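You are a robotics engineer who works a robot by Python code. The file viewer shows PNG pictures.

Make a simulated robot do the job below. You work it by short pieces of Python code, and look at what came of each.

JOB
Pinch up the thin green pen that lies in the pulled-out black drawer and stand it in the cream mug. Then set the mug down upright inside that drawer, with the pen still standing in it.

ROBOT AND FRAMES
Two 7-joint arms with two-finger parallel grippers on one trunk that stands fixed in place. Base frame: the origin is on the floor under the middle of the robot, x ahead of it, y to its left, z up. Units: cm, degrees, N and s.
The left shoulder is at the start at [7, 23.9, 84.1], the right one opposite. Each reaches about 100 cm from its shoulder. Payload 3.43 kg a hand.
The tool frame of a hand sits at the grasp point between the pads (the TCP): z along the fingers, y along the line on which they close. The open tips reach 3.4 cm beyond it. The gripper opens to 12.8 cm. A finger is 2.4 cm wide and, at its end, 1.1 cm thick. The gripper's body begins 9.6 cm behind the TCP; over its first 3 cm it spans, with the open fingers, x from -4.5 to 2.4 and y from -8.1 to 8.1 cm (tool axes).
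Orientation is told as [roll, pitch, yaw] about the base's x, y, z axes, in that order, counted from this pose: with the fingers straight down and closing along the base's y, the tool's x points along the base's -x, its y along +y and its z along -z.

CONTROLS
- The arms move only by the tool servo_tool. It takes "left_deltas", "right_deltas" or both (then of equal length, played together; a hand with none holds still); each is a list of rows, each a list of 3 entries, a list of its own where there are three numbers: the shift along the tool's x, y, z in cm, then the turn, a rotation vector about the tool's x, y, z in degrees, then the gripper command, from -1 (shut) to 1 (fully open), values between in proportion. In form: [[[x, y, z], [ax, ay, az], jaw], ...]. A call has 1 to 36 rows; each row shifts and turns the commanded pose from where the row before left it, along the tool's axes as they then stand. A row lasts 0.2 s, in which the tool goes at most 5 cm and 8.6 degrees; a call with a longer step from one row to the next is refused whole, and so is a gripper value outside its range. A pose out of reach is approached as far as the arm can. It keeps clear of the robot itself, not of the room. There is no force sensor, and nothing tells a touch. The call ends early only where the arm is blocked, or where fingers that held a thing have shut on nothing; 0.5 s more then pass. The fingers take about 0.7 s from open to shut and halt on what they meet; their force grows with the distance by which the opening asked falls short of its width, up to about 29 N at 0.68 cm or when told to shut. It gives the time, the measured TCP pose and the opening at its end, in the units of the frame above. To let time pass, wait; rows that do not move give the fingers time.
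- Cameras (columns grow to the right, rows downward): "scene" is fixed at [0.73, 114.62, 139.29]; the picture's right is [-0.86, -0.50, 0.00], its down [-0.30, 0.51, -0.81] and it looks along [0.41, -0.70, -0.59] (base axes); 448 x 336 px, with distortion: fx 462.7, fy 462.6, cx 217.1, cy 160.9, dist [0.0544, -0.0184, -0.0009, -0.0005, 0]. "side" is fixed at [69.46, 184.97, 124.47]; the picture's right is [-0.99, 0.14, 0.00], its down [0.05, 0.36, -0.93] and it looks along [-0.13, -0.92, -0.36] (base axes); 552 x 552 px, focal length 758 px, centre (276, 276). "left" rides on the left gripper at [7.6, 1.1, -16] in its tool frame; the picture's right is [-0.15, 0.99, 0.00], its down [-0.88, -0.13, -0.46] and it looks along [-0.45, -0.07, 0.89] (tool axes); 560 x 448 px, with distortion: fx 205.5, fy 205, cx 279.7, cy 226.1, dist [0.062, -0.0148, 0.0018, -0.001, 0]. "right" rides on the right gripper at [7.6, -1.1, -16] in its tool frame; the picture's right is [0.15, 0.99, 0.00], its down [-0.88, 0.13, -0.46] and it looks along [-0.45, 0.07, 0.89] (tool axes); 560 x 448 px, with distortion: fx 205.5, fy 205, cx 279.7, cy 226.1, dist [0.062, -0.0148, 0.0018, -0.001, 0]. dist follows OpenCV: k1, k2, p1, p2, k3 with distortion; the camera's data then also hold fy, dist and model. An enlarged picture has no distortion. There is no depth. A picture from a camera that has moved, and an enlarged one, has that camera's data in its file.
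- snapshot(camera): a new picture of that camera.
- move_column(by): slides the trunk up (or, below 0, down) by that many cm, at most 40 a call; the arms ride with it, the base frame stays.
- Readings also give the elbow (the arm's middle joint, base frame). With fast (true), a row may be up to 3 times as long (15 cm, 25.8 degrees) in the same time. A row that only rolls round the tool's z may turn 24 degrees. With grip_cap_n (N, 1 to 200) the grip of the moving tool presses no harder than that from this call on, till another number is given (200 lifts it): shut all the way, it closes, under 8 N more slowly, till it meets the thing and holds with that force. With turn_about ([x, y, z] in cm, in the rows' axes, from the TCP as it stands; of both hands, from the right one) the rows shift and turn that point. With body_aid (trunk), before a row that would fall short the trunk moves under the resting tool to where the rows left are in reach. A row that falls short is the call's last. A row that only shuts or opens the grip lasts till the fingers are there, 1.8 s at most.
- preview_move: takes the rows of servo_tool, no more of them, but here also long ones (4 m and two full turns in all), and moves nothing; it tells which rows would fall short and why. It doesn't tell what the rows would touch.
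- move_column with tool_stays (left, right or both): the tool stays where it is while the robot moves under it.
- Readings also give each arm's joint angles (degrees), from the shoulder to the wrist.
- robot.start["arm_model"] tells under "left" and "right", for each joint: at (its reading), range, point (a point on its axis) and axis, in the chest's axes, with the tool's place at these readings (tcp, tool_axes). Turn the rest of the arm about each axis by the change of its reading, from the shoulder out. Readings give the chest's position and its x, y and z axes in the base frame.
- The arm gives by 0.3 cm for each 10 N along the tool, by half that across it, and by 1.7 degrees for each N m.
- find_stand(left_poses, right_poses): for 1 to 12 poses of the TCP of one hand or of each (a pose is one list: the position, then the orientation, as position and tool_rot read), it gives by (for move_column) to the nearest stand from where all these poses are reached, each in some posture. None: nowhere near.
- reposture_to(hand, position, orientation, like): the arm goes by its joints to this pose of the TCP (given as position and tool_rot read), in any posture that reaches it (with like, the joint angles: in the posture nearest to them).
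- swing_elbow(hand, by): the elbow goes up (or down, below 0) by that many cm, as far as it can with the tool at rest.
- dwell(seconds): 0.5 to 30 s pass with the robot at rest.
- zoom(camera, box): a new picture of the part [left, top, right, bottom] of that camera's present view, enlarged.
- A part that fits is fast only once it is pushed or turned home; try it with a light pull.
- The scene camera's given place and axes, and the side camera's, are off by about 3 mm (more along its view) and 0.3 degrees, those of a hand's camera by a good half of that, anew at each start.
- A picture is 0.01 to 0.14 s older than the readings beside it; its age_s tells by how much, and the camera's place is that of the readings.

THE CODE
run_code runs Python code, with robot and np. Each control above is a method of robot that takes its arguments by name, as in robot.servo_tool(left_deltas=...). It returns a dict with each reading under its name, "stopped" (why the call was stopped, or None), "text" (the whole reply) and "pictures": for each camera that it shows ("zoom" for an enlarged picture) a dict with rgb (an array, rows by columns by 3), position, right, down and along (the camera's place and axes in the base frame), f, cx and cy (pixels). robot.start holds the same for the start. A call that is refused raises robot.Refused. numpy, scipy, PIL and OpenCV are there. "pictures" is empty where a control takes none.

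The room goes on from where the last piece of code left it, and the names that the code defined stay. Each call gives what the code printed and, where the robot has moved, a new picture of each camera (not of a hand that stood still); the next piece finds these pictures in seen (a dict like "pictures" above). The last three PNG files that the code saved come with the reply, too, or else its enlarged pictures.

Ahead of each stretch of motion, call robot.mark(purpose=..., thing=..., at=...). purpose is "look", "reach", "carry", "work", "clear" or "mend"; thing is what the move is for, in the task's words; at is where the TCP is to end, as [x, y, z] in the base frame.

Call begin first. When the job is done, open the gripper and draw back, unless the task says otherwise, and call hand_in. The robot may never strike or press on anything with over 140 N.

Request:
begin()

```text
The code runs in /workdir/runs/start0.
clock: 0.0
left_position: [45.92, 36.42, 81.44]
left_tool_rot: [0.0, 0.0, 0.0]
left_width: 12.79
left_joint angles: [101.8, 63.1, -68.2, 118.1, 111.4, -115.2, 60.8]
left_elbow: [28.39, 60.86, 89.76]
right_position: [66.52, 1.87, 82.25]
right_tool_rot: [0.0, 0.1, -0.1]
right_width: 12.78
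right_joint angles: [98.7, 3.8, -66.5, 65.2, 87.7, -115.3, 62.6]
right_elbow: [49.27, -23.73, 91.86]
trunk travel left (down, up): [-32.1, 61.9]
chest position: [0.35, 0.07, 84.22]
chest axes: [[1.0, 0.0, -0.0042], [0.0, 1.0, -0.0017], [0.0042, 0.0017, 1.0]]
at 0 s; pictures: scene, right, left, side
```

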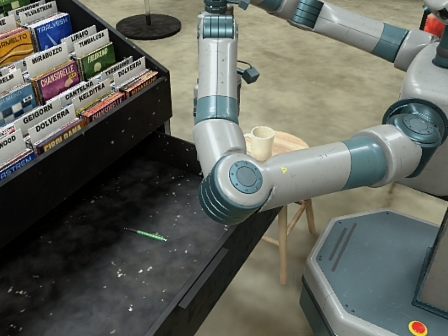

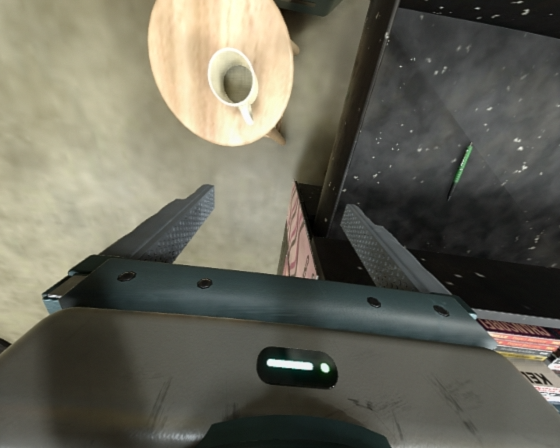

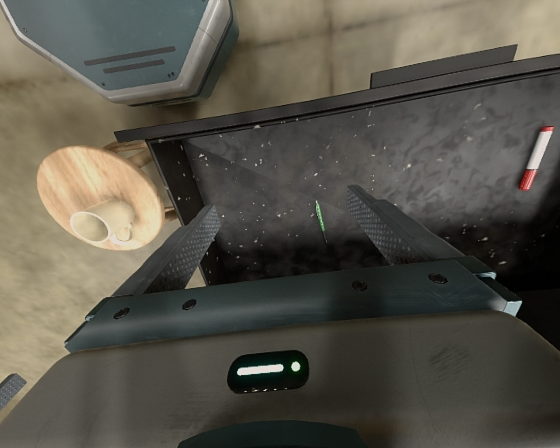

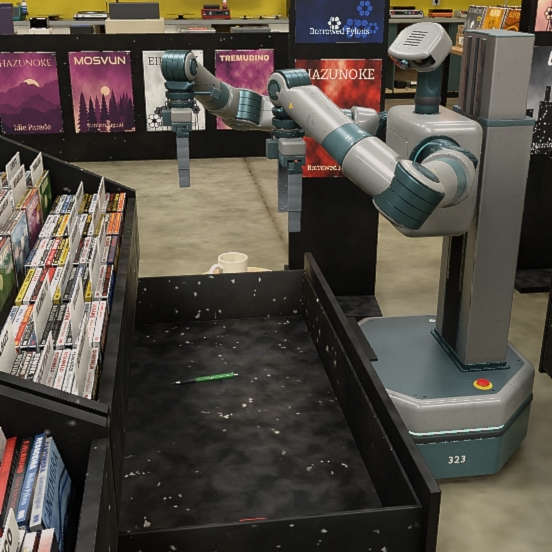

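```python
S=robot.start
print(S.keys())
for k,p in S['pictures'].items():
    print(k,{a:(b if a!='rgb' else b.shape) for a,b in p.items()})
print(S['arm_model'])
Z={}
Z['sc_pen']=robot.zoom(camera='scene',box=[105,200,185,270])
Z['sd_pen']=robot.zoom(camera='side',box=[160,335,255,425])
Z['l_pen']=robot.zoom(camera='left',box=[275,178,369,268])
for k,z in Z.items():
    p=z['pictures']['zoom'];print(k,{a:(b if a!='rgb' else b.shape) for a,b in p.items()})
```

```text
dict_keys(['stopped', 'text', 'clock', 'left_position', 'left_tool_rot', 'left_width', 'left_joint angles', 'left_elbow', 'right_position', 'right_tool_rot', 'right_width', 'right_joint angles', 'right_elbow', 'trunk travel left (down, up)', 'chest position', 'chest axes', 'pictures', 'arm_model'])
scene {'position': array([  0.73, 114.62, 139.29]), 'right': array([-0.8638, -0.5038,  0.    ]), 'down': array([-0.2957,  0.507 , -0.8096]), 'along': array([ 0.4079, -0.6994, -0.5869]), 'f': 462.7, 'cx': 217.1, 'cy': 160.9, 'fy': 462.6, 'dist': array([ 0.0544, -0.0184, -0.0009, -0.0005,  0.    ]), 'model': 'radial', 'age_s': 0.117, 'rgb': (336, 448, 3)}
right {'position': array([59.06,  0.85, 98.41]), 'right': array([-0.1467,  0.9892, -0.0019]), 'down': array([0.8804, 0.1313, 0.4557]), 'along': array([ 0.4511,  0.0653, -0.8901]), 'f': 205.5, 'cx': 279.7, 'cy': 226.1, 'fy': 205.0, 'dist': array([ 0.062 , -0.0148,  0.0018, -0.001 ,  0.    ]), 'model': 'radial', 'age_s': 0.029, 'rgb': (448, 560, 3)}
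left {'position': array([38.46, 37.38, 97.45]), 'right': array([ 0.1464,  0.9892, -0.0028]), 'down': array([ 0.881 , -0.1291,  0.4553]), 'along': array([ 0.4499, -0.0691, -0.8904]), 'f': 205.5, 'cx': 279.7, 'cy': 226.1, 'fy': 205.0, 'dist': array([ 0.062 , -0.0148,  0.0018, -0.001 ,  0.    ]), 'model': 'radial', 'age_s': 0.038, 'rgb': (448, 560, 3)}
side {'position': array([ 69.46, 184.97, 124.47]), 'right': array([-0.9906,  0.1367,  0.    ]), 'down': array([ 0.0496,  0.3595, -0.9318]), 'along': array([-0.1274, -0.9231, -0.3629]), 'f': 758.3, 'cx': 276.0, 'cy': 276.0, 'age_s': 0.058, 'rgb': (552, 552, 3)}
{'left': {'at': [101.81, 63.15, -68.19, 118.08, 111.38, -115.23, 60.8], 'range': [[-66.0, 170.0], [-23.0, 147.0], [-147.0, 147.0], [2.0, 144.0], [-164.0, 164.0], [-115.0, 115.0], [-172.0, 172.0]], 'point': [[6.65, 16.18, 0.09], [6.65, 23.8, 0.1], [12.33, 35.26, 1.34], [27.96, 60.64, 5.96], [35.08, 54.05, 11.66], [45.12, 35.95, 21.44], [45.16, 35.96, 15.94]], 'axis': [[0.0, -1.0, -0.0017], [-0.2088, -0.0017, 0.978], [-0.4417, -0.892, -0.0958], [0.518, -0.1664, -0.8391], [-0.4384, 0.7907, -0.4274], [-0.8728, -0.488, -0.0075], [-0.0072, -0.0025, 1.0]], 'slides': [False, False, False, False, False, False, False], 'tcp': [45.29, 36.01, -2.16], 'tool_axes': [[-1.0, -0.0001, -0.0072], [-0.0002, 1.0, 0.0025], [0.0072, 0.0025, -1.0]]}, 'right': {'at': [98.68, 3.8, -66.5, 65.17, 87.73, -115.3, 62.64], 'range': [[-66.0, 170.0], [-23.0, 147.0], [-147.0, 147.0], [2.0, 144.0], [-164.0, 164.0], [-115.0, 115.0], [-172.0, 172.0]], 'point': [[6.65, -16.47, 0.04], [6.65, -24.09, 0.02], [19.32, -24.94, 2.01], [48.87, -23.95, 7.97], [56.24, -16.76, 12.53], [65.67, 1.59, 22.43], [65.72, 1.6, 16.93]], 'axis': [[0.0, -1.0, -0.0017], [0.155, 0.0017, -0.9879], [0.9857, -0.0665, 0.1546], [-0.1683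, -0.3995, 0.9012], [0.4123, 0.8019, 0.4324], [0.888, -0.4598, 0.006], [0.0078, 0.0022, -1.0]], 'slides': [False, False, False, False, False, False, False], 'tcp': [65.86, 1.64, -1.17], 'tool_axes': [[-1.0, 0.0003, -0.0078], [0.0003, 1.0, 0.0022], [0.0078, 0.0022, -1.0]]}}
sc_pen {'position': array([  0.73, 114.62, 139.29]), 'right': array([-0.8638, -0.5038,  0.    ]), 'down': array([-0.2957,  0.507 , -0.8096]), 'along': array([ 0.4079, -0.6994, -0.5869]), 'f': 2203.3, 'cx': 565.9, 'cy': -185.8, 'age_s': 0.077, 'rgb': (333, 448, 3)}
sd_pen {'position': array([ 69.46, 184.97, 124.47]), 'right': array([-0.9906,  0.1367,  0.    ]), 'down': array([ 0.0496,  0.3595, -0.9318]), 'along': array([-0.1274, -0.9231, -0.3629]), 'f': 4406.1, 'cx': 674.0, 'cy': -328.3, 'age_s': 0.104, 'rgb': (552, 552, 3)}
l_pen {'position': array([38.48, 37.43, 97.44]), 'right': array([ 0.1464,  0.9892, -0.0039]), 'down': array([ 0.8814, -0.1287,  0.4544]), 'along': array([ 0.449 , -0.07  , -0.8908]), 'f': 1017.5, 'cx': 72.6, 'cy': 238.1, 'age_s': 0.026, 'rgb': (445, 560, 3)}
at 5 s; pictures: 002_zoom.png, 003_zoom.png, 004_zoom.png
```

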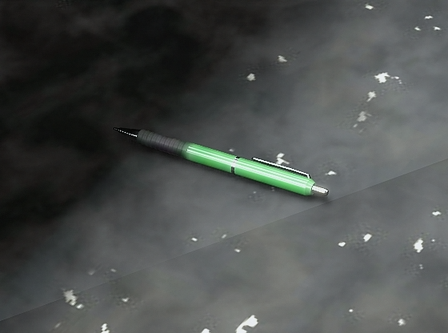

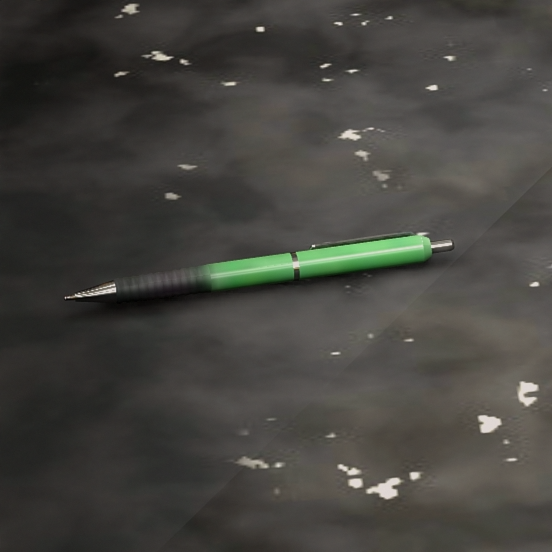

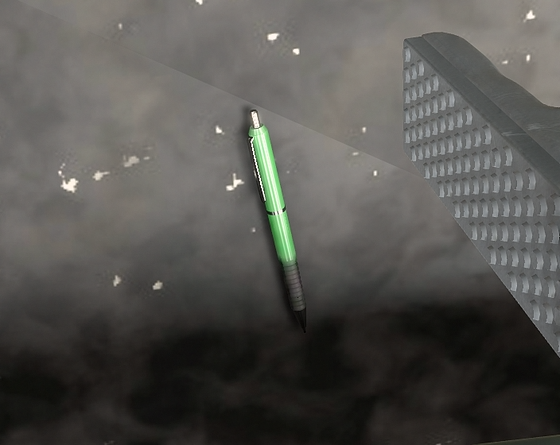

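```python
import cv2
from scipy.spatial.transform import Rotation as Rot
def P(z): return z['pictures']['zoom'] if 'pictures' in z else z
def ray(p,uv):
    p=P(p)
    f=p['f'];fy=p.get('fy',f)
    if 'dist' in p:
        K=np.array([[f,0,p['cx']],[0,fy,p['cy']],[0,0,1.]])
        xy=cv2.undistortPointsIter(np.array([[uv]],float),K,np.array(p['dist'],float),None,None,(3,100,1e-9))[0,0]
    else: xy=[(uv[0]-p['cx'])/f,(uv[1]-p['cy'])/fy]
    d=p['right']*xy[0]+p['down']*xy[1]+p['along']
    return np.array(p['position'],float),d/np.linalg.norm(d)
def tri(*obs):
    A=np.zeros((3,3));b=np.zeros(3);R=[]
    for p,uv in obs:
        o,d=ray(p,uv);M=np.eye(3)-np.outer(d,d);A+=M;b+=M@o;R.append((M,o))
    x=np.linalg.solve(A,b)
    return x.round(2),[round(float(np.linalg.norm(M@(x-o))),2) for M,o in R]
def onz(p,uv,z):
    o,d=ray(p,uv);return o+d*(z-o[2])/d[2]
def proj(p,X):
    p=P(p);X=np.atleast_2d(np.array(X,float))-p['position']
    c=np.stack([X@p['right'],X@p['down'],X@p['along']],1)
    f=p['f'];fy=p.get('fy',f)
    K=np.array([[f,0,p['cx']],[0,fy,p['cy']],[0,0,1.]])
    return cv2.projectPoints(c,np.zeros(3),np.zeros(3),K,np.array(p.get('dist',np.zeros(5)),float))[0][:,0]
print('button',tri((Z['sc_pen'],(328,193)),(Z['sd_pen'],(454,244)),(Z['l_pen'],(253.5,110))))
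print('ring',tri((Z['sc_pen'],(234.5,165)),(Z['sd_pen'],(296,266)),(Z['l_pen'],(277,211))))
print('tip',tri((Z['sc_pen'],(113,128)),(Z['sd_pen'],(64,298.5)),(Z['l_pen'],(305.5,334))))
Z['sc_mug']=robot.zoom(camera='scene',box=[222,113,302,173])
Z['sd_mug']=robot.zoom(camera='side',box=[185,220,277,312])
Z['r_mug']=robot.zoom(camera='right',box=[175,38,295,134])
for k in ['sc_mug','sd_mug','r_mug']:
    p=P(Z[k]);print(k,{a:(b if a!='rgb' else b.shape) for a,b in p.items()})
```

```text
button (array([57.91, 43.85, 47.12]), [0.04, 0.13, 0.12])
ring (array([63.81, 44.79, 47.2 ]), [0.04, 0.01, 0.04])
tip (array([72.03, 45.95, 47.15]), [0.04, 0.05, 0.05])
sc_mug {'position': array([  0.73, 114.62, 139.29]), 'right': array([-0.8638, -0.5038,  0.    ]), 'down': array([-0.2957,  0.507 , -0.8096]), 'along': array([ 0.4079, -0.6994, -0.5869]), 'f': 2568.4, 'cx': -25.0, 'cy': 265.4, 'age_s': 0.089, 'rgb': (333, 448, 3)}
sd_mug {'position': array([ 69.46, 184.97, 124.47]), 'right': array([-0.9906,  0.1367,  0.    ]), 'down': array([ 0.0496,  0.3595, -0.9318]), 'along': array([-0.1274, -0.9231, -0.3629]), 'f': 4549.8, 'cx': 546.0, 'cy': 336.0, 'age_s': 0.06, 'rgb': (552, 552, 3)}
r_mug {'position': array([59.03,  0.88, 98.38]), 'right': array([-0.1455,  0.9894, -0.0014]), 'down': array([0.8816, 0.1303, 0.4537]), 'along': array([ 0.4491,  0.0647, -0.8912]), 'f': 981.0, 'cx': 487.6, 'cy': 873.2, 'age_s': 0.041, 'rgb': (445, 560, 3)}
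at 9 s; pictures: 005_zoom.png, 006_zoom.png, 007_zoom.png
```

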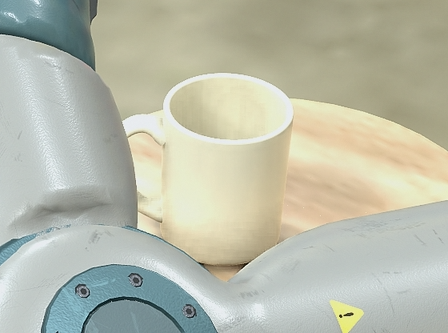

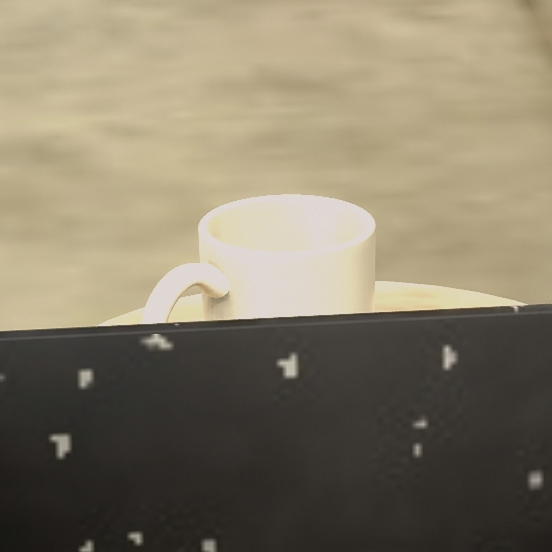

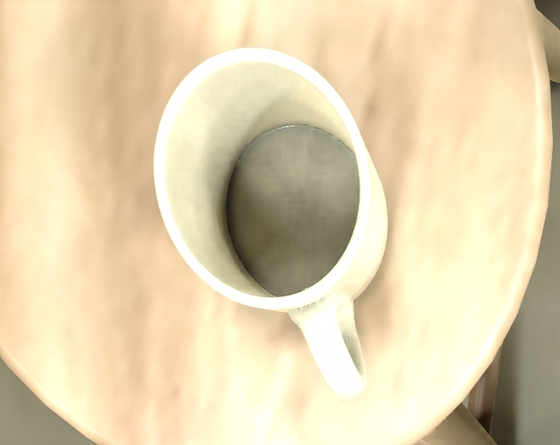

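```python
Z['l_mug']=robot.zoom(camera='left',box=[50,180,160,268])
Z['r_pen']=robot.zoom(camera='right',box=[410,130,510,210])
Z['sd_dr']=robot.zoom(camera='side',box=[90,200,442,552])
```

```text
at 10 s; pictures: 008_zoom.png, 009_zoom.png, 010_zoom.png
```

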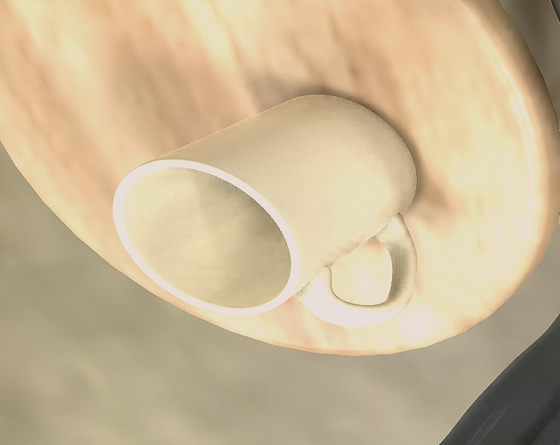

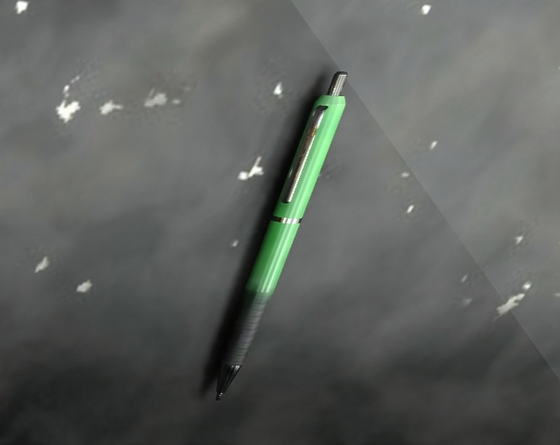

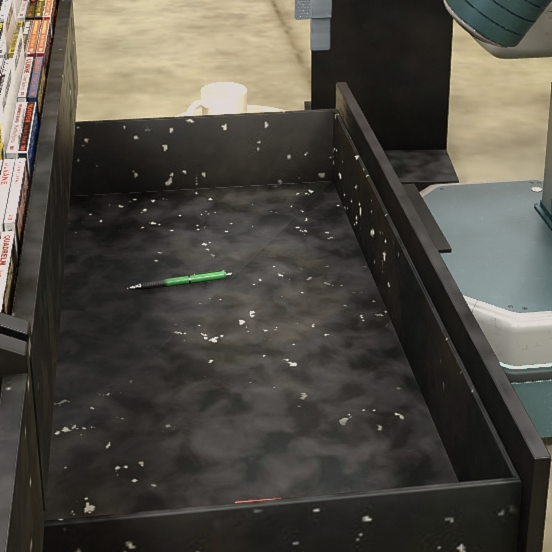

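```python
from scipy.optimize import least_squares
from PIL import Image
rim={'sc_mug':[(163,103),(220,72.5),(293,110),(235,146),(180,82),(270,85)],
'sd_mug':[(199,229),(290,194),(375.5,224),(288,257)],
'r_mug':[(154,163),(247,47),(374,203),(279,311),(190,72),(334,91),(191,271)],
'l_mug':[(113,208),(169,159),(300,268),(243,316),(252,188),(160,281)]}
def res(x):
    r=[]
    for k,pts in rim.items():
        for uv in pts:
            X=onz(Z[k],uv,x[2]); r.append(np.hypot(X[0]-x[0],X[1]-x[1])-x[3])
    return r
s=least_squares(res,[50,-5,60,4]);print(s.x,np.round(s.fun,2))
mx,my,mz,mr=s.x
def circ(c,r,n=100):
    t=np.linspace(0,2*np.pi,n);return np.stack([c[0]+r*np.cos(t),c[1]+r*np.sin(t),0*t+c[2]],1)
def draw(p,curves,name,scale=1):
    im=P(p)['rgb'].copy()
    if scale!=1: im=cv2.resize(im,None,fx=scale,fy=scale,interpolation=cv2.INTER_CUBIC)
    cols=[(255,0,0),(0,0,255),(0,160,0),(255,0,255),(0,200,200),(255,128,0)]
    for i,c in enumerate(curves):
        uv=(proj(p,c)+0.5)*scale-0.5
        if len(uv)==1: cv2.circle(im,tuple(np.round(uv[0]).astype(int)),3,cols[i%6],1)
        else: cv2.polylines(im,[np.round(uv*16).astype(np.int32)],False,cols[i%6],1,cv2.LINE_AA,4)
    if name: Image.fromarray(im).save(name)
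    return im
for k in ['sc_mug','l_mug','r_mug']:
    draw(Z[k],[circ((mx,my,mz),mr),circ((mx,my,mz-9),mr),circ((mx,my,mz-10),mr)],k+'.png',1.5)
SP=S['pictures']
print('handle top',tri((Z['r_mug'],(335,365)),(Z['sd_mug'],(185,268)),(Z['l_mug'],(340,318))))
print('front panel corner', tri((SP['left'],(115,133)),(Z['sd_dr'],(343,82))))
print('inner floor corner', tri((SP['left'],(182,141)),(Z['sd_dr'],(333,181))))
print('speck',tri((Z['l_pen'],(235,182)),(Z['sd_pen'],(352,135)),(Z['r_pen'],(251,171))))
print('speck',tri((Z['l_pen'],(157,285)),(Z['sd_pen'],(230,83)),(Z['r_pen'],(84,286))))
print('speck',tri((Z['l_pen'],(117,280)),(Z['sd_pen'],(121,73)),(Z['r_pen'],(42,264))))
```

```text
[54.34351267 -8.26814664 54.54590962  4.05632485] [ 0.04  0.31 -0.15 -0.02  0.23 -0.06  0.19  0.03 -0.32  0.23 -0.03  0.2
  0.03 -0.25  0.15  0.08 -0.15  0.04  0.07 -0.2  -0.11 -0.04 -0.26]
handle top (array([59.5 , -5.31, 53.71]), [0.13, 0.1, 0.1])
front panel corner (array([37.2 , 12.28, 62.33]), [0.33, 0.33])
inner floor corner (array([39.46, 14.91, 46.74]), [0.09, 0.09])
speck (array([61.27, 41.34, 49.63]), [1.24, 0.82, 0.97])
speck (array([66.27, 36.65, 49.87]), [1.15, 0.88, 1.27])
speck (array([67.53, 34.67, 48.89]), [1.75, 2.51, 1.06])
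at 10 s; pictures: sc_mug.png, l_mug.png, r_mug.png
```

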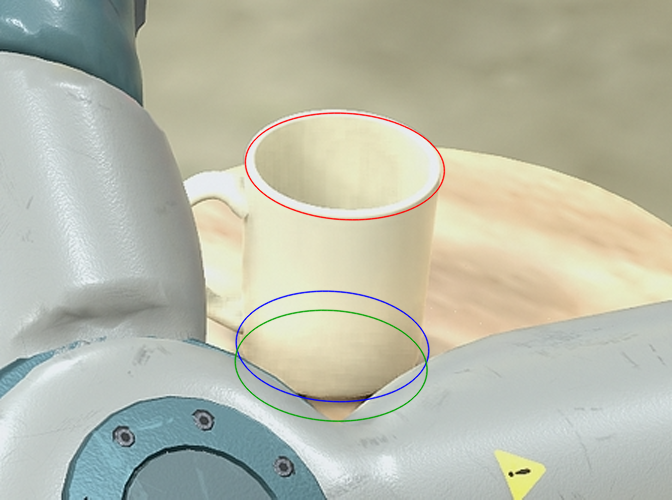

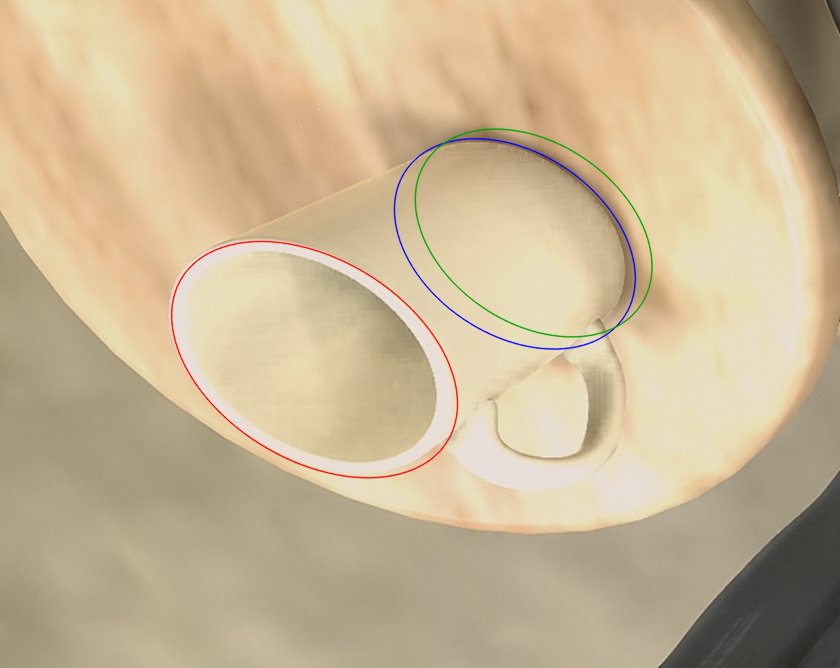

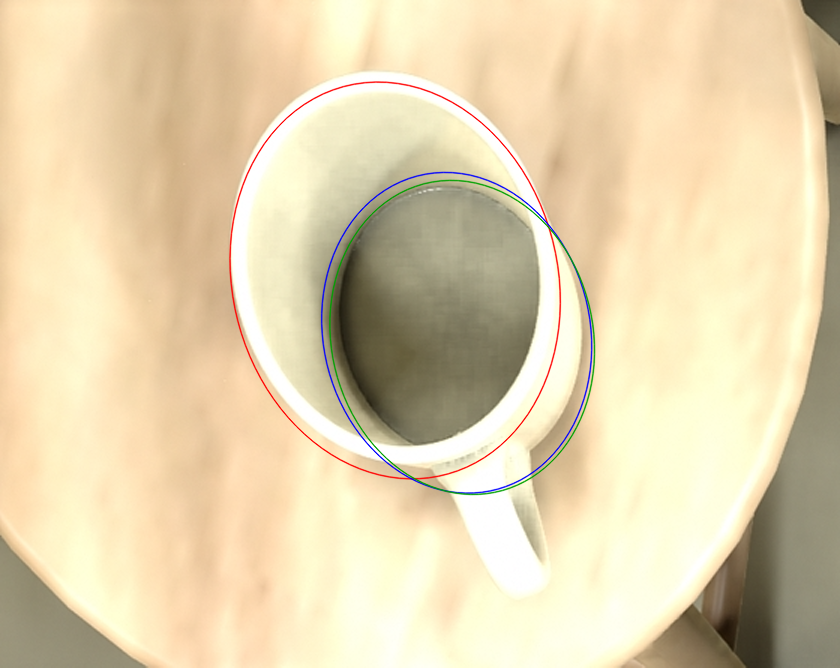

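```python
def onplane(p,uv,ax,v):
    o,d=ray(p,uv);return (o+d*(v-o[ax])/d[ax]).round(1)
print('floor far edge',[onplane(Z['sd_dr'],uv,2,46.6) for uv in [(333,181),(72,197),(458,480)]])
print('far wall top',[onplane(Z['sd_dr'],uv,1,14.7) for uv in [(333,111),(78,124)]])
print('floor right cam',[onplane(SP['right'],uv,2,46.6) for uv in [(400,8),(559,38),(340,230)]])
print('bin corner',tri((SP['side'],(136,191)),(SP['scene'],(169,72))))
print('marker',[onplane(SP['left'],uv,2,47.5) for uv in [(547,127),(525,189)]])
Z['sd_f']=robot.zoom(camera='side',box=[235,130,345,240])
Z['sd_f2']=robot.zoom(camera='side',box=[110,45,260,195])
box=lambda z:np.array([[39.5,14.8,z],[83,14.8,z],[83,97,z],[39.5,97,z],[39.5,14.8,z]])
def dens(c,n=20): return np.concatenate([np.linspace(a,b,n) for a,b in zip(c[:-1],c[1:])])
draw(SP['side'],[dens(box(46.6)),dens(box(59.5))],'a.png',1.5)
L=np.array(S['left_position']);Rr=np.array(S['right_position'])
fin=lambda T,s:T+np.array([[-1.2,s*6.4,3],[-1.2,s*6.4,-3.4],[1.2,s*6.4,-3.4],[1.2,s*6.4,3]])
draw(Z['sd_f'],[fin(L,1),fin(L,-1)],'b.png',1.5)
draw(Z['sd_f2'],[fin(Rr,1),fin(Rr,-1)],'c.png',1.5)
```

```text
floor far edge [array([39.3, 14.6, 46.6]), array([80.3, 15.1, 46.6]), array([39.2, 89.1, 46.6])]
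far wall top [array([39.5, 14.7, 58.6]), array([78.6, 14.7, 58.5])]
floor right cam [array([39. , 19.4, 46.6]), array([38.8, 50. , 46.6]), array([84. , 21.8, 46.6])]
bin corner (array([78.28, 10.44, 78.85]), [0.0, 0.0])
marker [array([48.7, 92. , 47.5]), array([62.2, 92.6, 47.5])]
at 14 s; pictures: a.png, b.png, c.png
```

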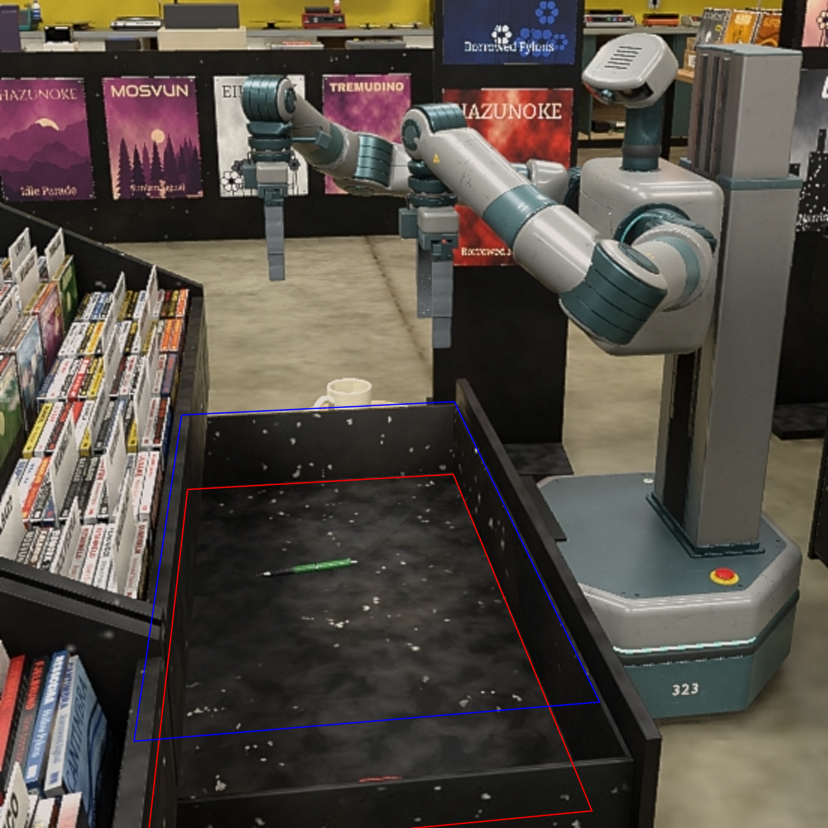

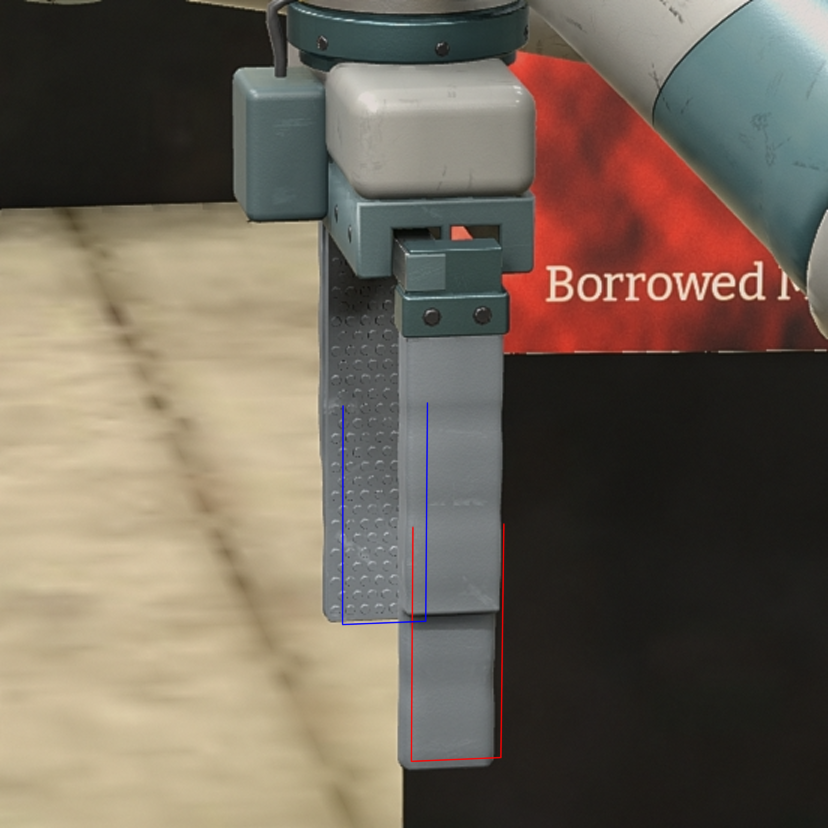

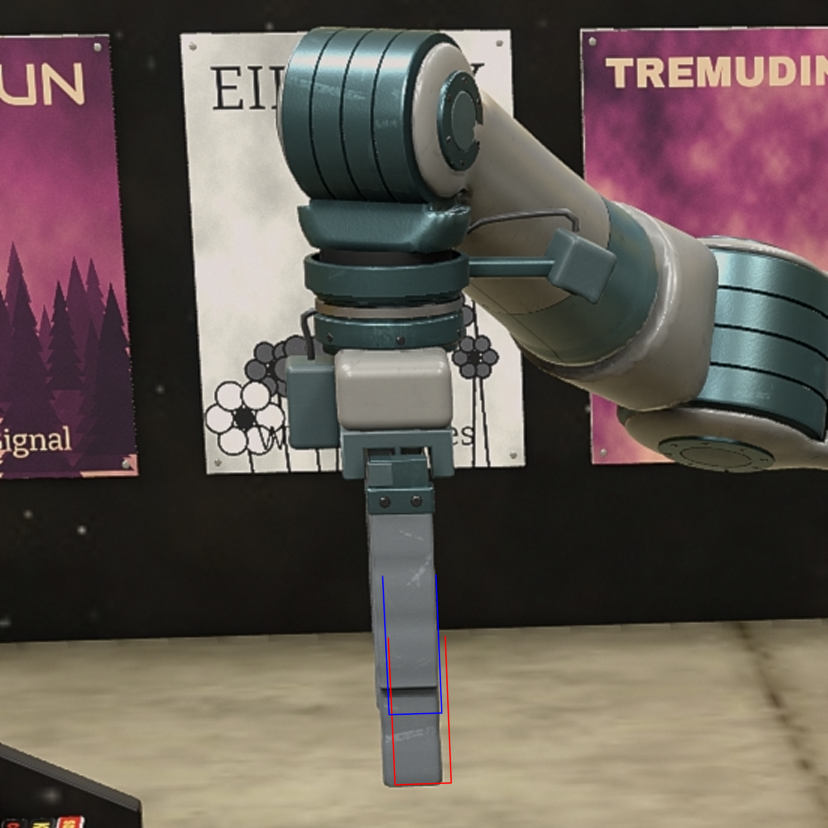

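```python
from scipy.interpolate import PchipInterpolator
R0=np.diag([-1.,1,-1])
def RM(rpy): return Rot.from_euler('xyz',rpy,degrees=True).as_matrix()@R0
def jaw(w): return float(np.clip(w/12.8*2-1,-1,1))
def rows_from(poses):
    rows=[]
    for a,b in zip(poses[:-1],poses[1:]):
        Ra,Rb=RM(a[3:6]),RM(b[3:6])
        rows.append([(Ra.T@(np.array(b[:3])-np.array(a[:3]))).tolist(),Rot.from_matrix(Ra.T@Rb).as_rotvec(degrees=True).tolist(),jaw(b[6])])
    return rows
def path(way,v=3.5,w=7.0,n=None,ramp=0.25):
    # way: [x,y,z,roll,pitch,yaw,width]; smooth path with eased ends
    way=np.array(way,float)
    def cost(a,b): return max(np.linalg.norm(b[:3]-a[:3])/v,np.degrees(Rot.from_matrix(RM(a[3:6]).T@RM(b[3:6])).magnitude())/w,1e-6)
    s=np.r_[0,np.cumsum([cost(a,b) for a,b in zip(way[:-1],way[1:])])]
    f=PchipInterpolator(s,way);u=np.linspace(0,s[-1],400);D=f(u)
    c=np.r_[0,np.cumsum([cost(a,b) for a,b in zip(D[:-1],D[1:])])]
    if n is None: n=int(np.ceil(c[-1]/(1-ramp)))
    t=np.linspace(0,1,1001);sp=np.minimum(1,np.minimum(t,1-t)/ramp);e=np.r_[0,np.cumsum((sp[1:]+sp[:-1])/2)];e/=e[-1]
    return f(np.interp(np.interp(np.linspace(0,1,n+1),t,e)*c[-1],c,u))
def cur(r,h): return list(r[h+'_position'])+list(r[h+'_tool_rot'])+[r[h+'_width']]
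btn=tri((Z['sc_pen'],(328,193)),(Z['sd_pen'],(454,244)),(Z['l_pen'],(253.5,110)),(Z['r_pen'],(341,73)))
tip=tri((Z['sc_pen'],(113,128)),(Z['sd_pen'],(64,298.5)),(Z['l_pen'],(305.5,334)),(Z['r_pen'],(217.5,401)))
print(btn,tip)
btn=btn[0];tip=tip[0];u=(tip-btn);Lp=np.linalg.norm(u);u/=Lp;yawp=np.degrees(np.arctan2(u[1],u[0]));print(Lp,yawp)
al=18
Rg=RM([0,-al,yawp])
g=tip-u*9.0
corner=np.array([1.15,0,3.4])
T=np.array([g[0],g[1],46.75])-u*0.5-Rg@corner
print('grasp tcp',T)
tip_t=Rg.T@(tip-T);print(tip_t)
for yaw in (110,135,150):
    Rm=RM([0,52,yaw]);h=np.array([np.cos(np.radians(yaw)),np.sin(np.radians(yaw)),0])
    Tm=np.array([54.3,-8.35,46.4])+h*2.2-Rm@tip_t
    way=[cur(S,'left'),[*(T+[-1.5,0,6]),0,-al,yawp,4],[*T,0,-al,yawp,4],[*(T+[0,0,12]),0,-al,yawp,0],[54,22,76,0,15,70,0],[*(Tm+[0,0,14]),0,52,yaw,0],[*Tm,0,52,yaw,0]]
    r=robot.preview_move(left_deltas=rows_from(way));print(yaw,Tm,r['text'])
print(r.keys())
```

```text
(array([57.83, 43.87, 47.16]), [0.04, 0.21, 0.06, 0.18]) (array([71.92, 45.98, 47.18]), [0.06, 0.16, 0.04, 0.24])
14.247126025974506 8.5168458359329
grasp tcp [62.56735421 44.57942636 50.3382598 ]
[-8.01812221e+00  1.14564662e-15  5.92603671e+00]
110 [53.63876161 -6.53326246 56.36679903] every row is in reach
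135 [52.93292804 -6.98292804 56.36679903] left hand would fall short: row 5, 6 (row 5: joint 3, 7 at its end (1 is at the shoulder); short by 11.7 cm and 30.0 degrees; another posture of the arm reaches the last pose; with body_aid the robot looks for a place from which the rows are in reach)
150 [52.62568563 -7.38333415 56.36679903] left hand would fall short: row 5, 6 (row 5: joint 3, 7 at its end (1 is at the shoulder); short by 15.1 cm and 44.0 degrees; another posture of the arm reaches the last pose; with body_aid the robot looks for a place from which the rows are in reach)
dict_keys(['stopped', 'text', 'left hand would fall short', 'pictures'])
at 19 s; pictures: scene, side
```

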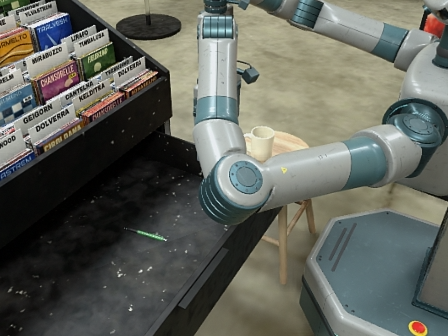

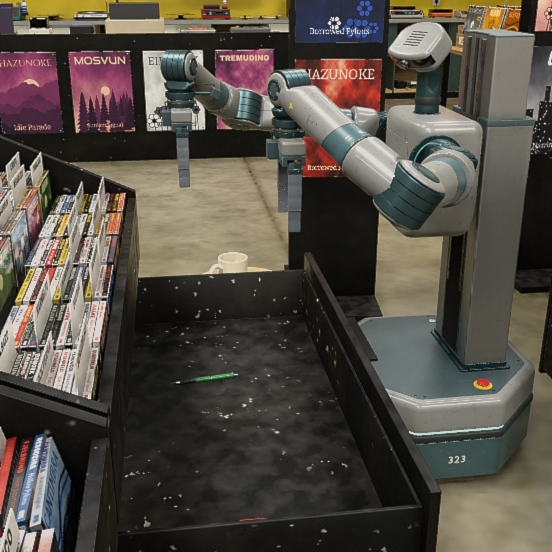

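```python
AM=S['arm_model'];CP=np.array(S['chest position']);CA=np.array(S['chest axes']).T
def fk(h,q,cp=None):
    cp=CP if cp is None else cp
    m=AM[h];R=np.eye(3);t=np.zeros(3);pts=[]
    for i in range(7):
        p=np.array(m['point'][i]);a=np.array(m['axis'][i]);a/=np.linalg.norm(a)
        pts.append(cp+CA@(R@p+t))
        Ri=Rot.from_rotvec(a*np.radians(q[i]-m['at'][i])).as_matrix()
        t=t+R@(p-Ri@p);R=R@Ri
    return cp+CA@(R@np.array(m['tcp'])+t),CA@R@np.array(m['tool_axes']).T,np.array(pts)
def ik(h,T,R,q0):
    rg=np.array(AM[h]['range'])
    def f(q):
        p,Rq,_=fk(h,q);return np.r_[p-T,Rot.from_matrix(Rq@R.T).as_rotvec()*30,(q-q0)*0.003]
    s=least_squares(f,np.clip(q0,rg[:,0]+.1,rg[:,1]-.1),bounds=(rg[:,0],rg[:,1]));return s.x,np.linalg.norm(s.fun[:6])
for yaw in (80,95,110):
    Rm=RM([0,52,yaw]);h=np.array([np.cos(np.radians(yaw)),np.sin(np.radians(yaw)),0])
    Tm=np.array([54.3,-8.35,46.4])+h*2.2-Rm@tip_t
    way=[cur(S,'left'),[*(T+[-1.5,0,6]),0,-al,yawp,4],[*T,0,-al,yawp,4],[*(T+[0,0,12]),0,-al,yawp,0],[53,22,72,0,15,55,0],[*(Tm+[0,0,12]),0,52,yaw,0],[*Tm,0,52,yaw,0]]
    q=np.array(S['left_joint angles']);print(yaw)
    for a,b in zip(way[:-1],way[1:]):
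        for p in np.linspace(a,b,7)[1:]: q,e=ik('left',p[:3],RM(p[3:6]),q)
        pts=fk('left',q)[2];print(q.round(0),round(e,2),'elbow',pts[3].round(0),'wrist',pts[5].round(0))
```

```text
80
[ 75.  68. -80. 107.  70. -77.  50.] 0.0 elbow [26. 62. 80.] wrist [54. 43. 79.]
[ 71.  65. -82. 103.  66. -70.  49.] 0.0 elbow [27. 61. 78.] wrist [55. 43. 73.]
[ 81.  66. -77. 105.  75. -83.  47.] 0.0 elbow [27. 62. 82.] wrist [55. 43. 85.]
[ 90.  48. -73. 108. 109. -99. 119.] 0.0 elbow [38. 54. 85.] wrist [57. 27. 95.]
[ 75.  29. -71. 105. 105. -59. 148.] 0.0 elbow [45. 42. 75.] wrist [58. 12. 83.]
[ 65.  29. -75. 101. 100. -53. 139.] 0.0 elbow [43. 42. 68.] wrist [58. 12. 71.]
95
[ 75.  68. -80. 107.  70. -77.  50.] 0.0 elbow [26. 62. 80.] wrist [54. 43. 79.]
[ 71.  65. -82. 103.  66. -70.  49.] 0.0 elbow [27. 61. 78.] wrist [55. 43. 73.]
[ 81.  66. -77. 105.  75. -83.  47.] 0.0 elbow [27. 62. 82.] wrist [55. 43. 85.]
[ 90.  48. -73. 108. 109. -99. 119.] 0.0 elbow [38. 54. 85.] wrist [57. 27. 95.]
[ 100.   32. -105.  115.  100.  -26.  172.] 0.02 elbow [44. 44. 90.] wrist [53. 12. 83.]
[ 102.   24. -129.  112.   96.   -2.  172.] 0.0 elbow [47. 39. 91.] wrist [53. 12. 71.]
110
[ 75.  68. -80. 107.  70. -77.  50.] 0.0 elbow [26. 62. 80.] wrist [54. 43. 79.]
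[ 71.  65. -82. 103.  66. -70.  49.] 0.0 elbow [27. 61. 78.] wrist [55. 43. 73.]
[ 81.  66. -77. 105.  75. -83.  47.] 0.0 elbow [27. 62. 82.] wrist [55. 43. 85.]
[ 90.  48. -73. 108. 109. -99. 119.] 0.0 elbow [38. 54. 85.] wrist [57. 27. 95.]
[ 131.   10. -147.  124.  136.   19.  164.] 0.0 elbow [ 41.  30. 110.] wrist [47. 11. 83.]
[ 114.   11. -147.  120.  146.   26.  142.] 0.0 elbow [47. 30. 99.] wrist [47. 11. 71.]
at 19 s; pictures: none, as the robot has not moved
```

```python
al=24
Rg=RM([0,-al,yawp])
g=tip-u*8.8
T=np.array([g[0],g[1],46.72])-Rg@corner
tip_t=Rg.T@(tip-T);print(T,tip_t)
for up in (0,16):
  for yaw in (65,78,90):
    Rm=RM([0,39,yaw]);h=np.array([np.cos(np.radians(yaw)),np.sin(np.radians(yaw)),0])
    Tm=np.array([54.3,-8.35,46.5])+h*2.3-Rm@tip_t
    dz=np.array([0,0,up])
    way=[cur(S,'left'),[*T,0,-al,yawp,4],[*(T+[0,0,16]-dz),0,-al,yawp,0],[55,20,72-up,0,12,48,0],[*(Tm+[0,0,12]-h*2-dz),0,39,yaw,0],[*(Tm-dz),0,39,yaw,0]]
    q=np.array(S['left_joint angles']);print(up,yaw,Tm.round(1),robot.preview_move(left_deltas=rows_from(way))['text'])
    for i,(a,b) in enumerate(zip(way[:-1],way[1:])):
        for p in np.linspace(a,b,7)[1:]: q,e=ik('left',p[:3],RM(p[3:6]),q)
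        pts=fk('left',q)[2]+dz
        if i>1: print('  ',q.round(0),round(e,2),'elbow',pts[3].round(0),'wrist',pts[5].round(0))
for up in (0,16):
  for yw in (-20,30,60):
    way=[cur(S,'right'),[54.3,-8.3,65-up,0,0,yw,12],[54.3,-8.3,52.5-up,0,0,yw,12],[54.3,-8.3,70-up,0,0,yw,12],[53,26,70-up,0,0,yw,12],[53,26,53.5-up,0,0,yw,12]]
    print(up,yw,robot.preview_move(right_deltas=rows_from(way))['text'])
```

```text
[62.88838926 44.62750187 50.2938017 ] [-7.07629096e+00  2.19908142e-15  6.55904802e+00]
0 65 [54.7 -7.5 56.1] every row is in reach
   [  90.   43.  -73.  105.  106. -102.  113.] 0.0 elbow [41. 51. 85.] wrist [58. 24. 95.]
   [ 80.  19. -72.  95. 107. -75. 139.] 0.0 elbow [48. 35. 78.] wrist [60.  4. 86.]
   [ 70.  21. -76.  93. 101. -70. 131.] 0.0 elbow [46. 36. 71.] wrist [61.  6. 74.]
0 78 [54.5 -7.4 56.1] every row is in reach
   [  90.   43.  -73.  105.  106. -102.  113.] 0.0 elbow [41. 51. 85.] wrist [58. 24. 95.]
   [ 80.  21. -73. 102.  99. -69. 156.] 0.0 elbow [48. 36. 78.] wrist [57.  5. 86.]
   [ 70.  24. -78. 101.  92. -63. 148.] 0.0 elbow [45. 38. 71.] wrist [58.  7. 74.]
0 90 [54.3 -7.4 56.1] every row is in reach
   [  90.   43.  -73.  105.  106. -102.  113.] 0.0 elbow [41. 51. 85.] wrist [58. 24. 95.]
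   [ 92.  24. -89. 108.  97. -53. 172.] 0.01 elbow [47. 39. 86.] wrist [54.  5. 86.]
   [ 82.  26. -95. 107.  88. -46. 169.] 0.0 elbow [46. 40. 78.] wrist [54.  7. 74.]
16 65 [54.7 -7.5 56.1] every row is in reach
   [ 75.  44. -76. 106.  92. -92. 109.] 0.0 elbow [39. 51. 92.] wrist [58. 24. 95.]
   [ 64.  18. -73.  92.  94. -72. 131.] 0.0 elbow [45. 34. 83.] wrist [60.  4. 86.]
   [ 56.  18. -76.  82.  91. -67. 118.] 0.0 elbow [42. 34. 77.] wrist [61.  6. 74.]
16 78 [54.5 -7.4 56.1] every row is in reach
   [ 75.  44. -76. 106.  92. -92. 109.] 0.0 elbow [39. 51. 92.] wrist [58. 24. 95.]
   [ 62.  20. -73.  99.  85. -66. 147.] 0.0 elbow [44. 36. 82.] wrist [57.  5. 86.]
   [ 54.  21. -76.  90.  83. -60. 135.] 0.0 elbow [41. 36. 77.] wrist [58.  7. 74.]
16 90 [54.3 -7.4 56.1] every row is in reach
   [ 75.  44. -76. 106.  92. -92. 109.] 0.0 elbow [39. 51. 92.] wrist [58. 24. 95.]
   [ 61.  22. -72. 104.  75. -64. 164.] 0.0 elbow [43. 37. 81.] wrist [54.  5. 86.]
   [ 52.  23. -76.  96.  72. -55. 153.] 0.0 elbow [39. 38. 76.] wrist [54.  7. 74.]
0 -20 every row is in reach
0 30 every row is in reach
0 60 every row is in reach
16 -20 every row is in reach
16 30 every row is in reach
16 60 every row is in reach
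at 28 s; pictures: scene, side
```

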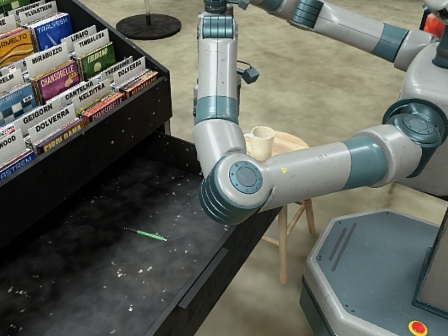

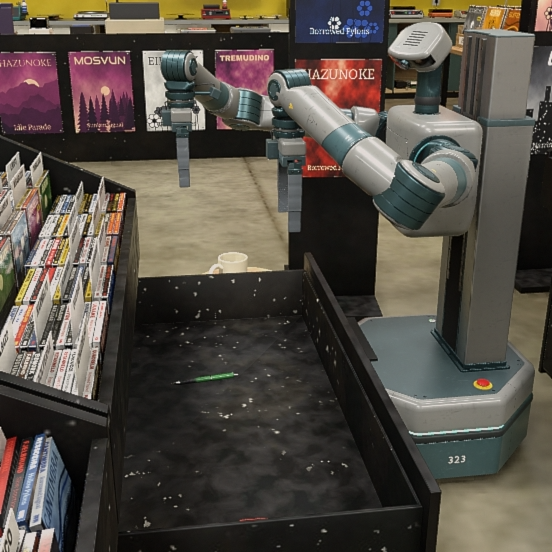

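```python
robot.mark(purpose='reach',thing='thin green pen',at=T.round(1).tolist())
H=T+[0,0,4]
ps=path([cur(S,'left'),[*(T+[-2.5,-1,13]),0,-al*0.9,yawp*0.9,4.5],[*H,0,-al,yawp,3.6]],v=3.6)
r=robot.servo_tool(left_deltas=rows_from(ps));print(len(ps),r['text'])
Z['l1']=robot.zoom(camera='left',box=[210,150,350,290])
Z['sd1']=robot.zoom(camera='side',box=[160,305,255,400])
Z['sc1']=robot.zoom(camera='scene',box=[105,185,195,255])
```

```text
14 clock: 32.5
left_position: [62.85, 44.46, 54.33]
left_tool_rot: [-0.1, -24.0, 8.8]
left_width: 3.6
left_joint angles: [79.9, 67.9, -89.5, 108.7, 63.7, -67.9, 55.1]
left_elbow: [25.79, 62.46, 80.66]
right_position: [66.54, 1.91, 82.25]
right_tool_rot: [0.0, 0.2, -0.1]
right_width: 12.78
right_joint angles: [98.7, 3.7, -66.5, 65.0, 87.7, -115.4, 62.6]
right_elbow: [49.13, -23.74, 92.17]
left joints allow a turn about the tool's z of: [230.0, -120.0]
trunk travel left (down, up): [-32.1, 61.9]
chest position: [0.36, 0.09, 84.22]
chest axes: [[1.0, 0.0, -0.0043], [0.0, 1.0, -0.0019], [0.0043, 0.0019, 1.0]]
at 34 s; pictures: scene, left, side, 031_zoom.png, 032_zoom.png, 033_zoom.png
```

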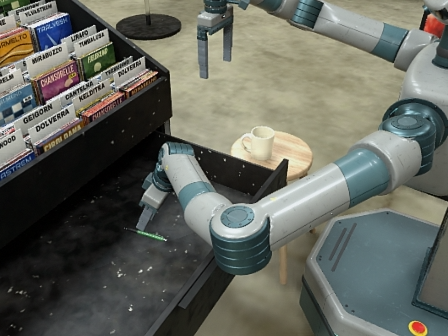

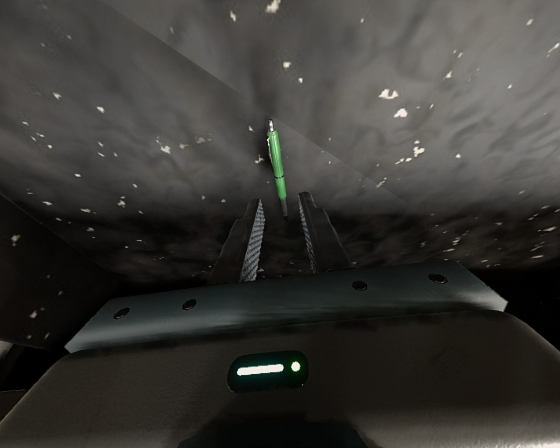

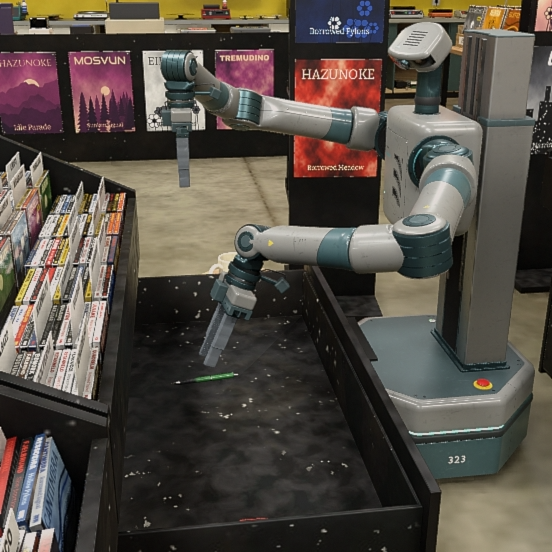

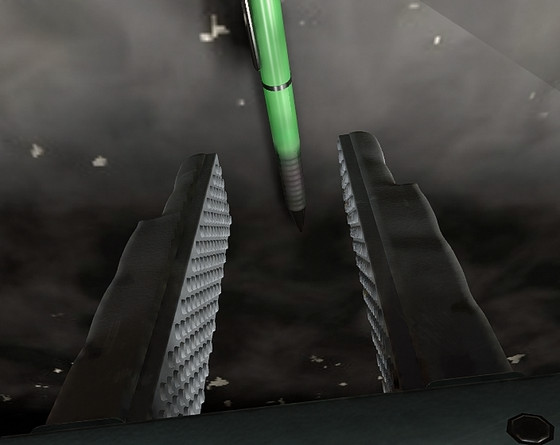

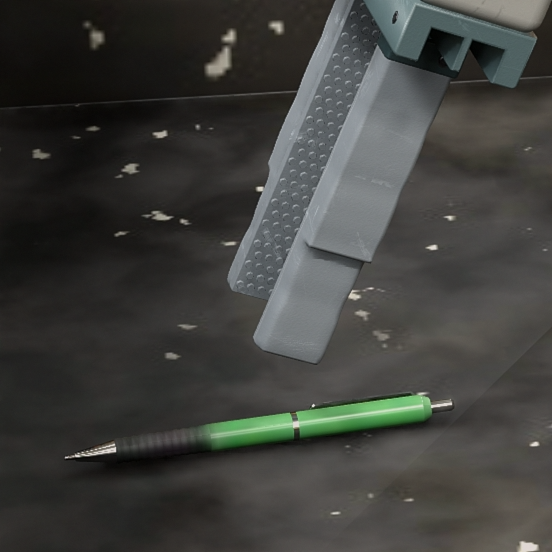

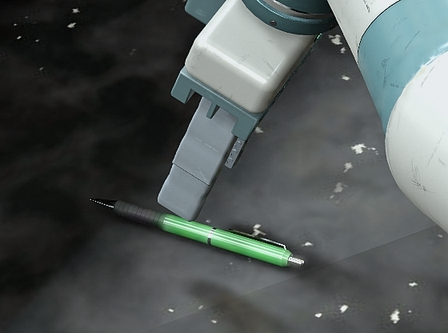

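```python
def tool(r,h): return np.array(r[h+'_position']),RM(r[h+'_tool_rot'])
Tn,Rn=tool(r,'left')
def fing(Tn,Rn,y): return Tn+np.array([[-1.15,y,0],[-1.15,y,3.4],[1.15,y,3.4],[1.15,y,0]])@Rn.T
ring=tri((Z['sc_pen'],(234.5,165)),(Z['sd_pen'],(296,266)),(Z['l_pen'],(277,211)),(Z['r_pen'],(286,221)),(Z['l1'],(277,84)));print(ring)
cv=[fing(Tn,Rn,1.8),fing(Tn,Rn,-1.8),fing(Tn,Rn,2.9),np.array([tip,btn]),ring[0][None]]
for k in ['l1','sd1','sc1']: draw(Z[k],cv,k+'.png',2)
Z['sc_mug2']=robot.zoom(camera='scene',box=[222,113,297,169])
```

```text
(array([63.72, 44.77, 47.19]), [0.13, 0.09, 0.05, 0.18, 0.09])
at 38 s; pictures: l1.png, sd1.png, sc1.png
```

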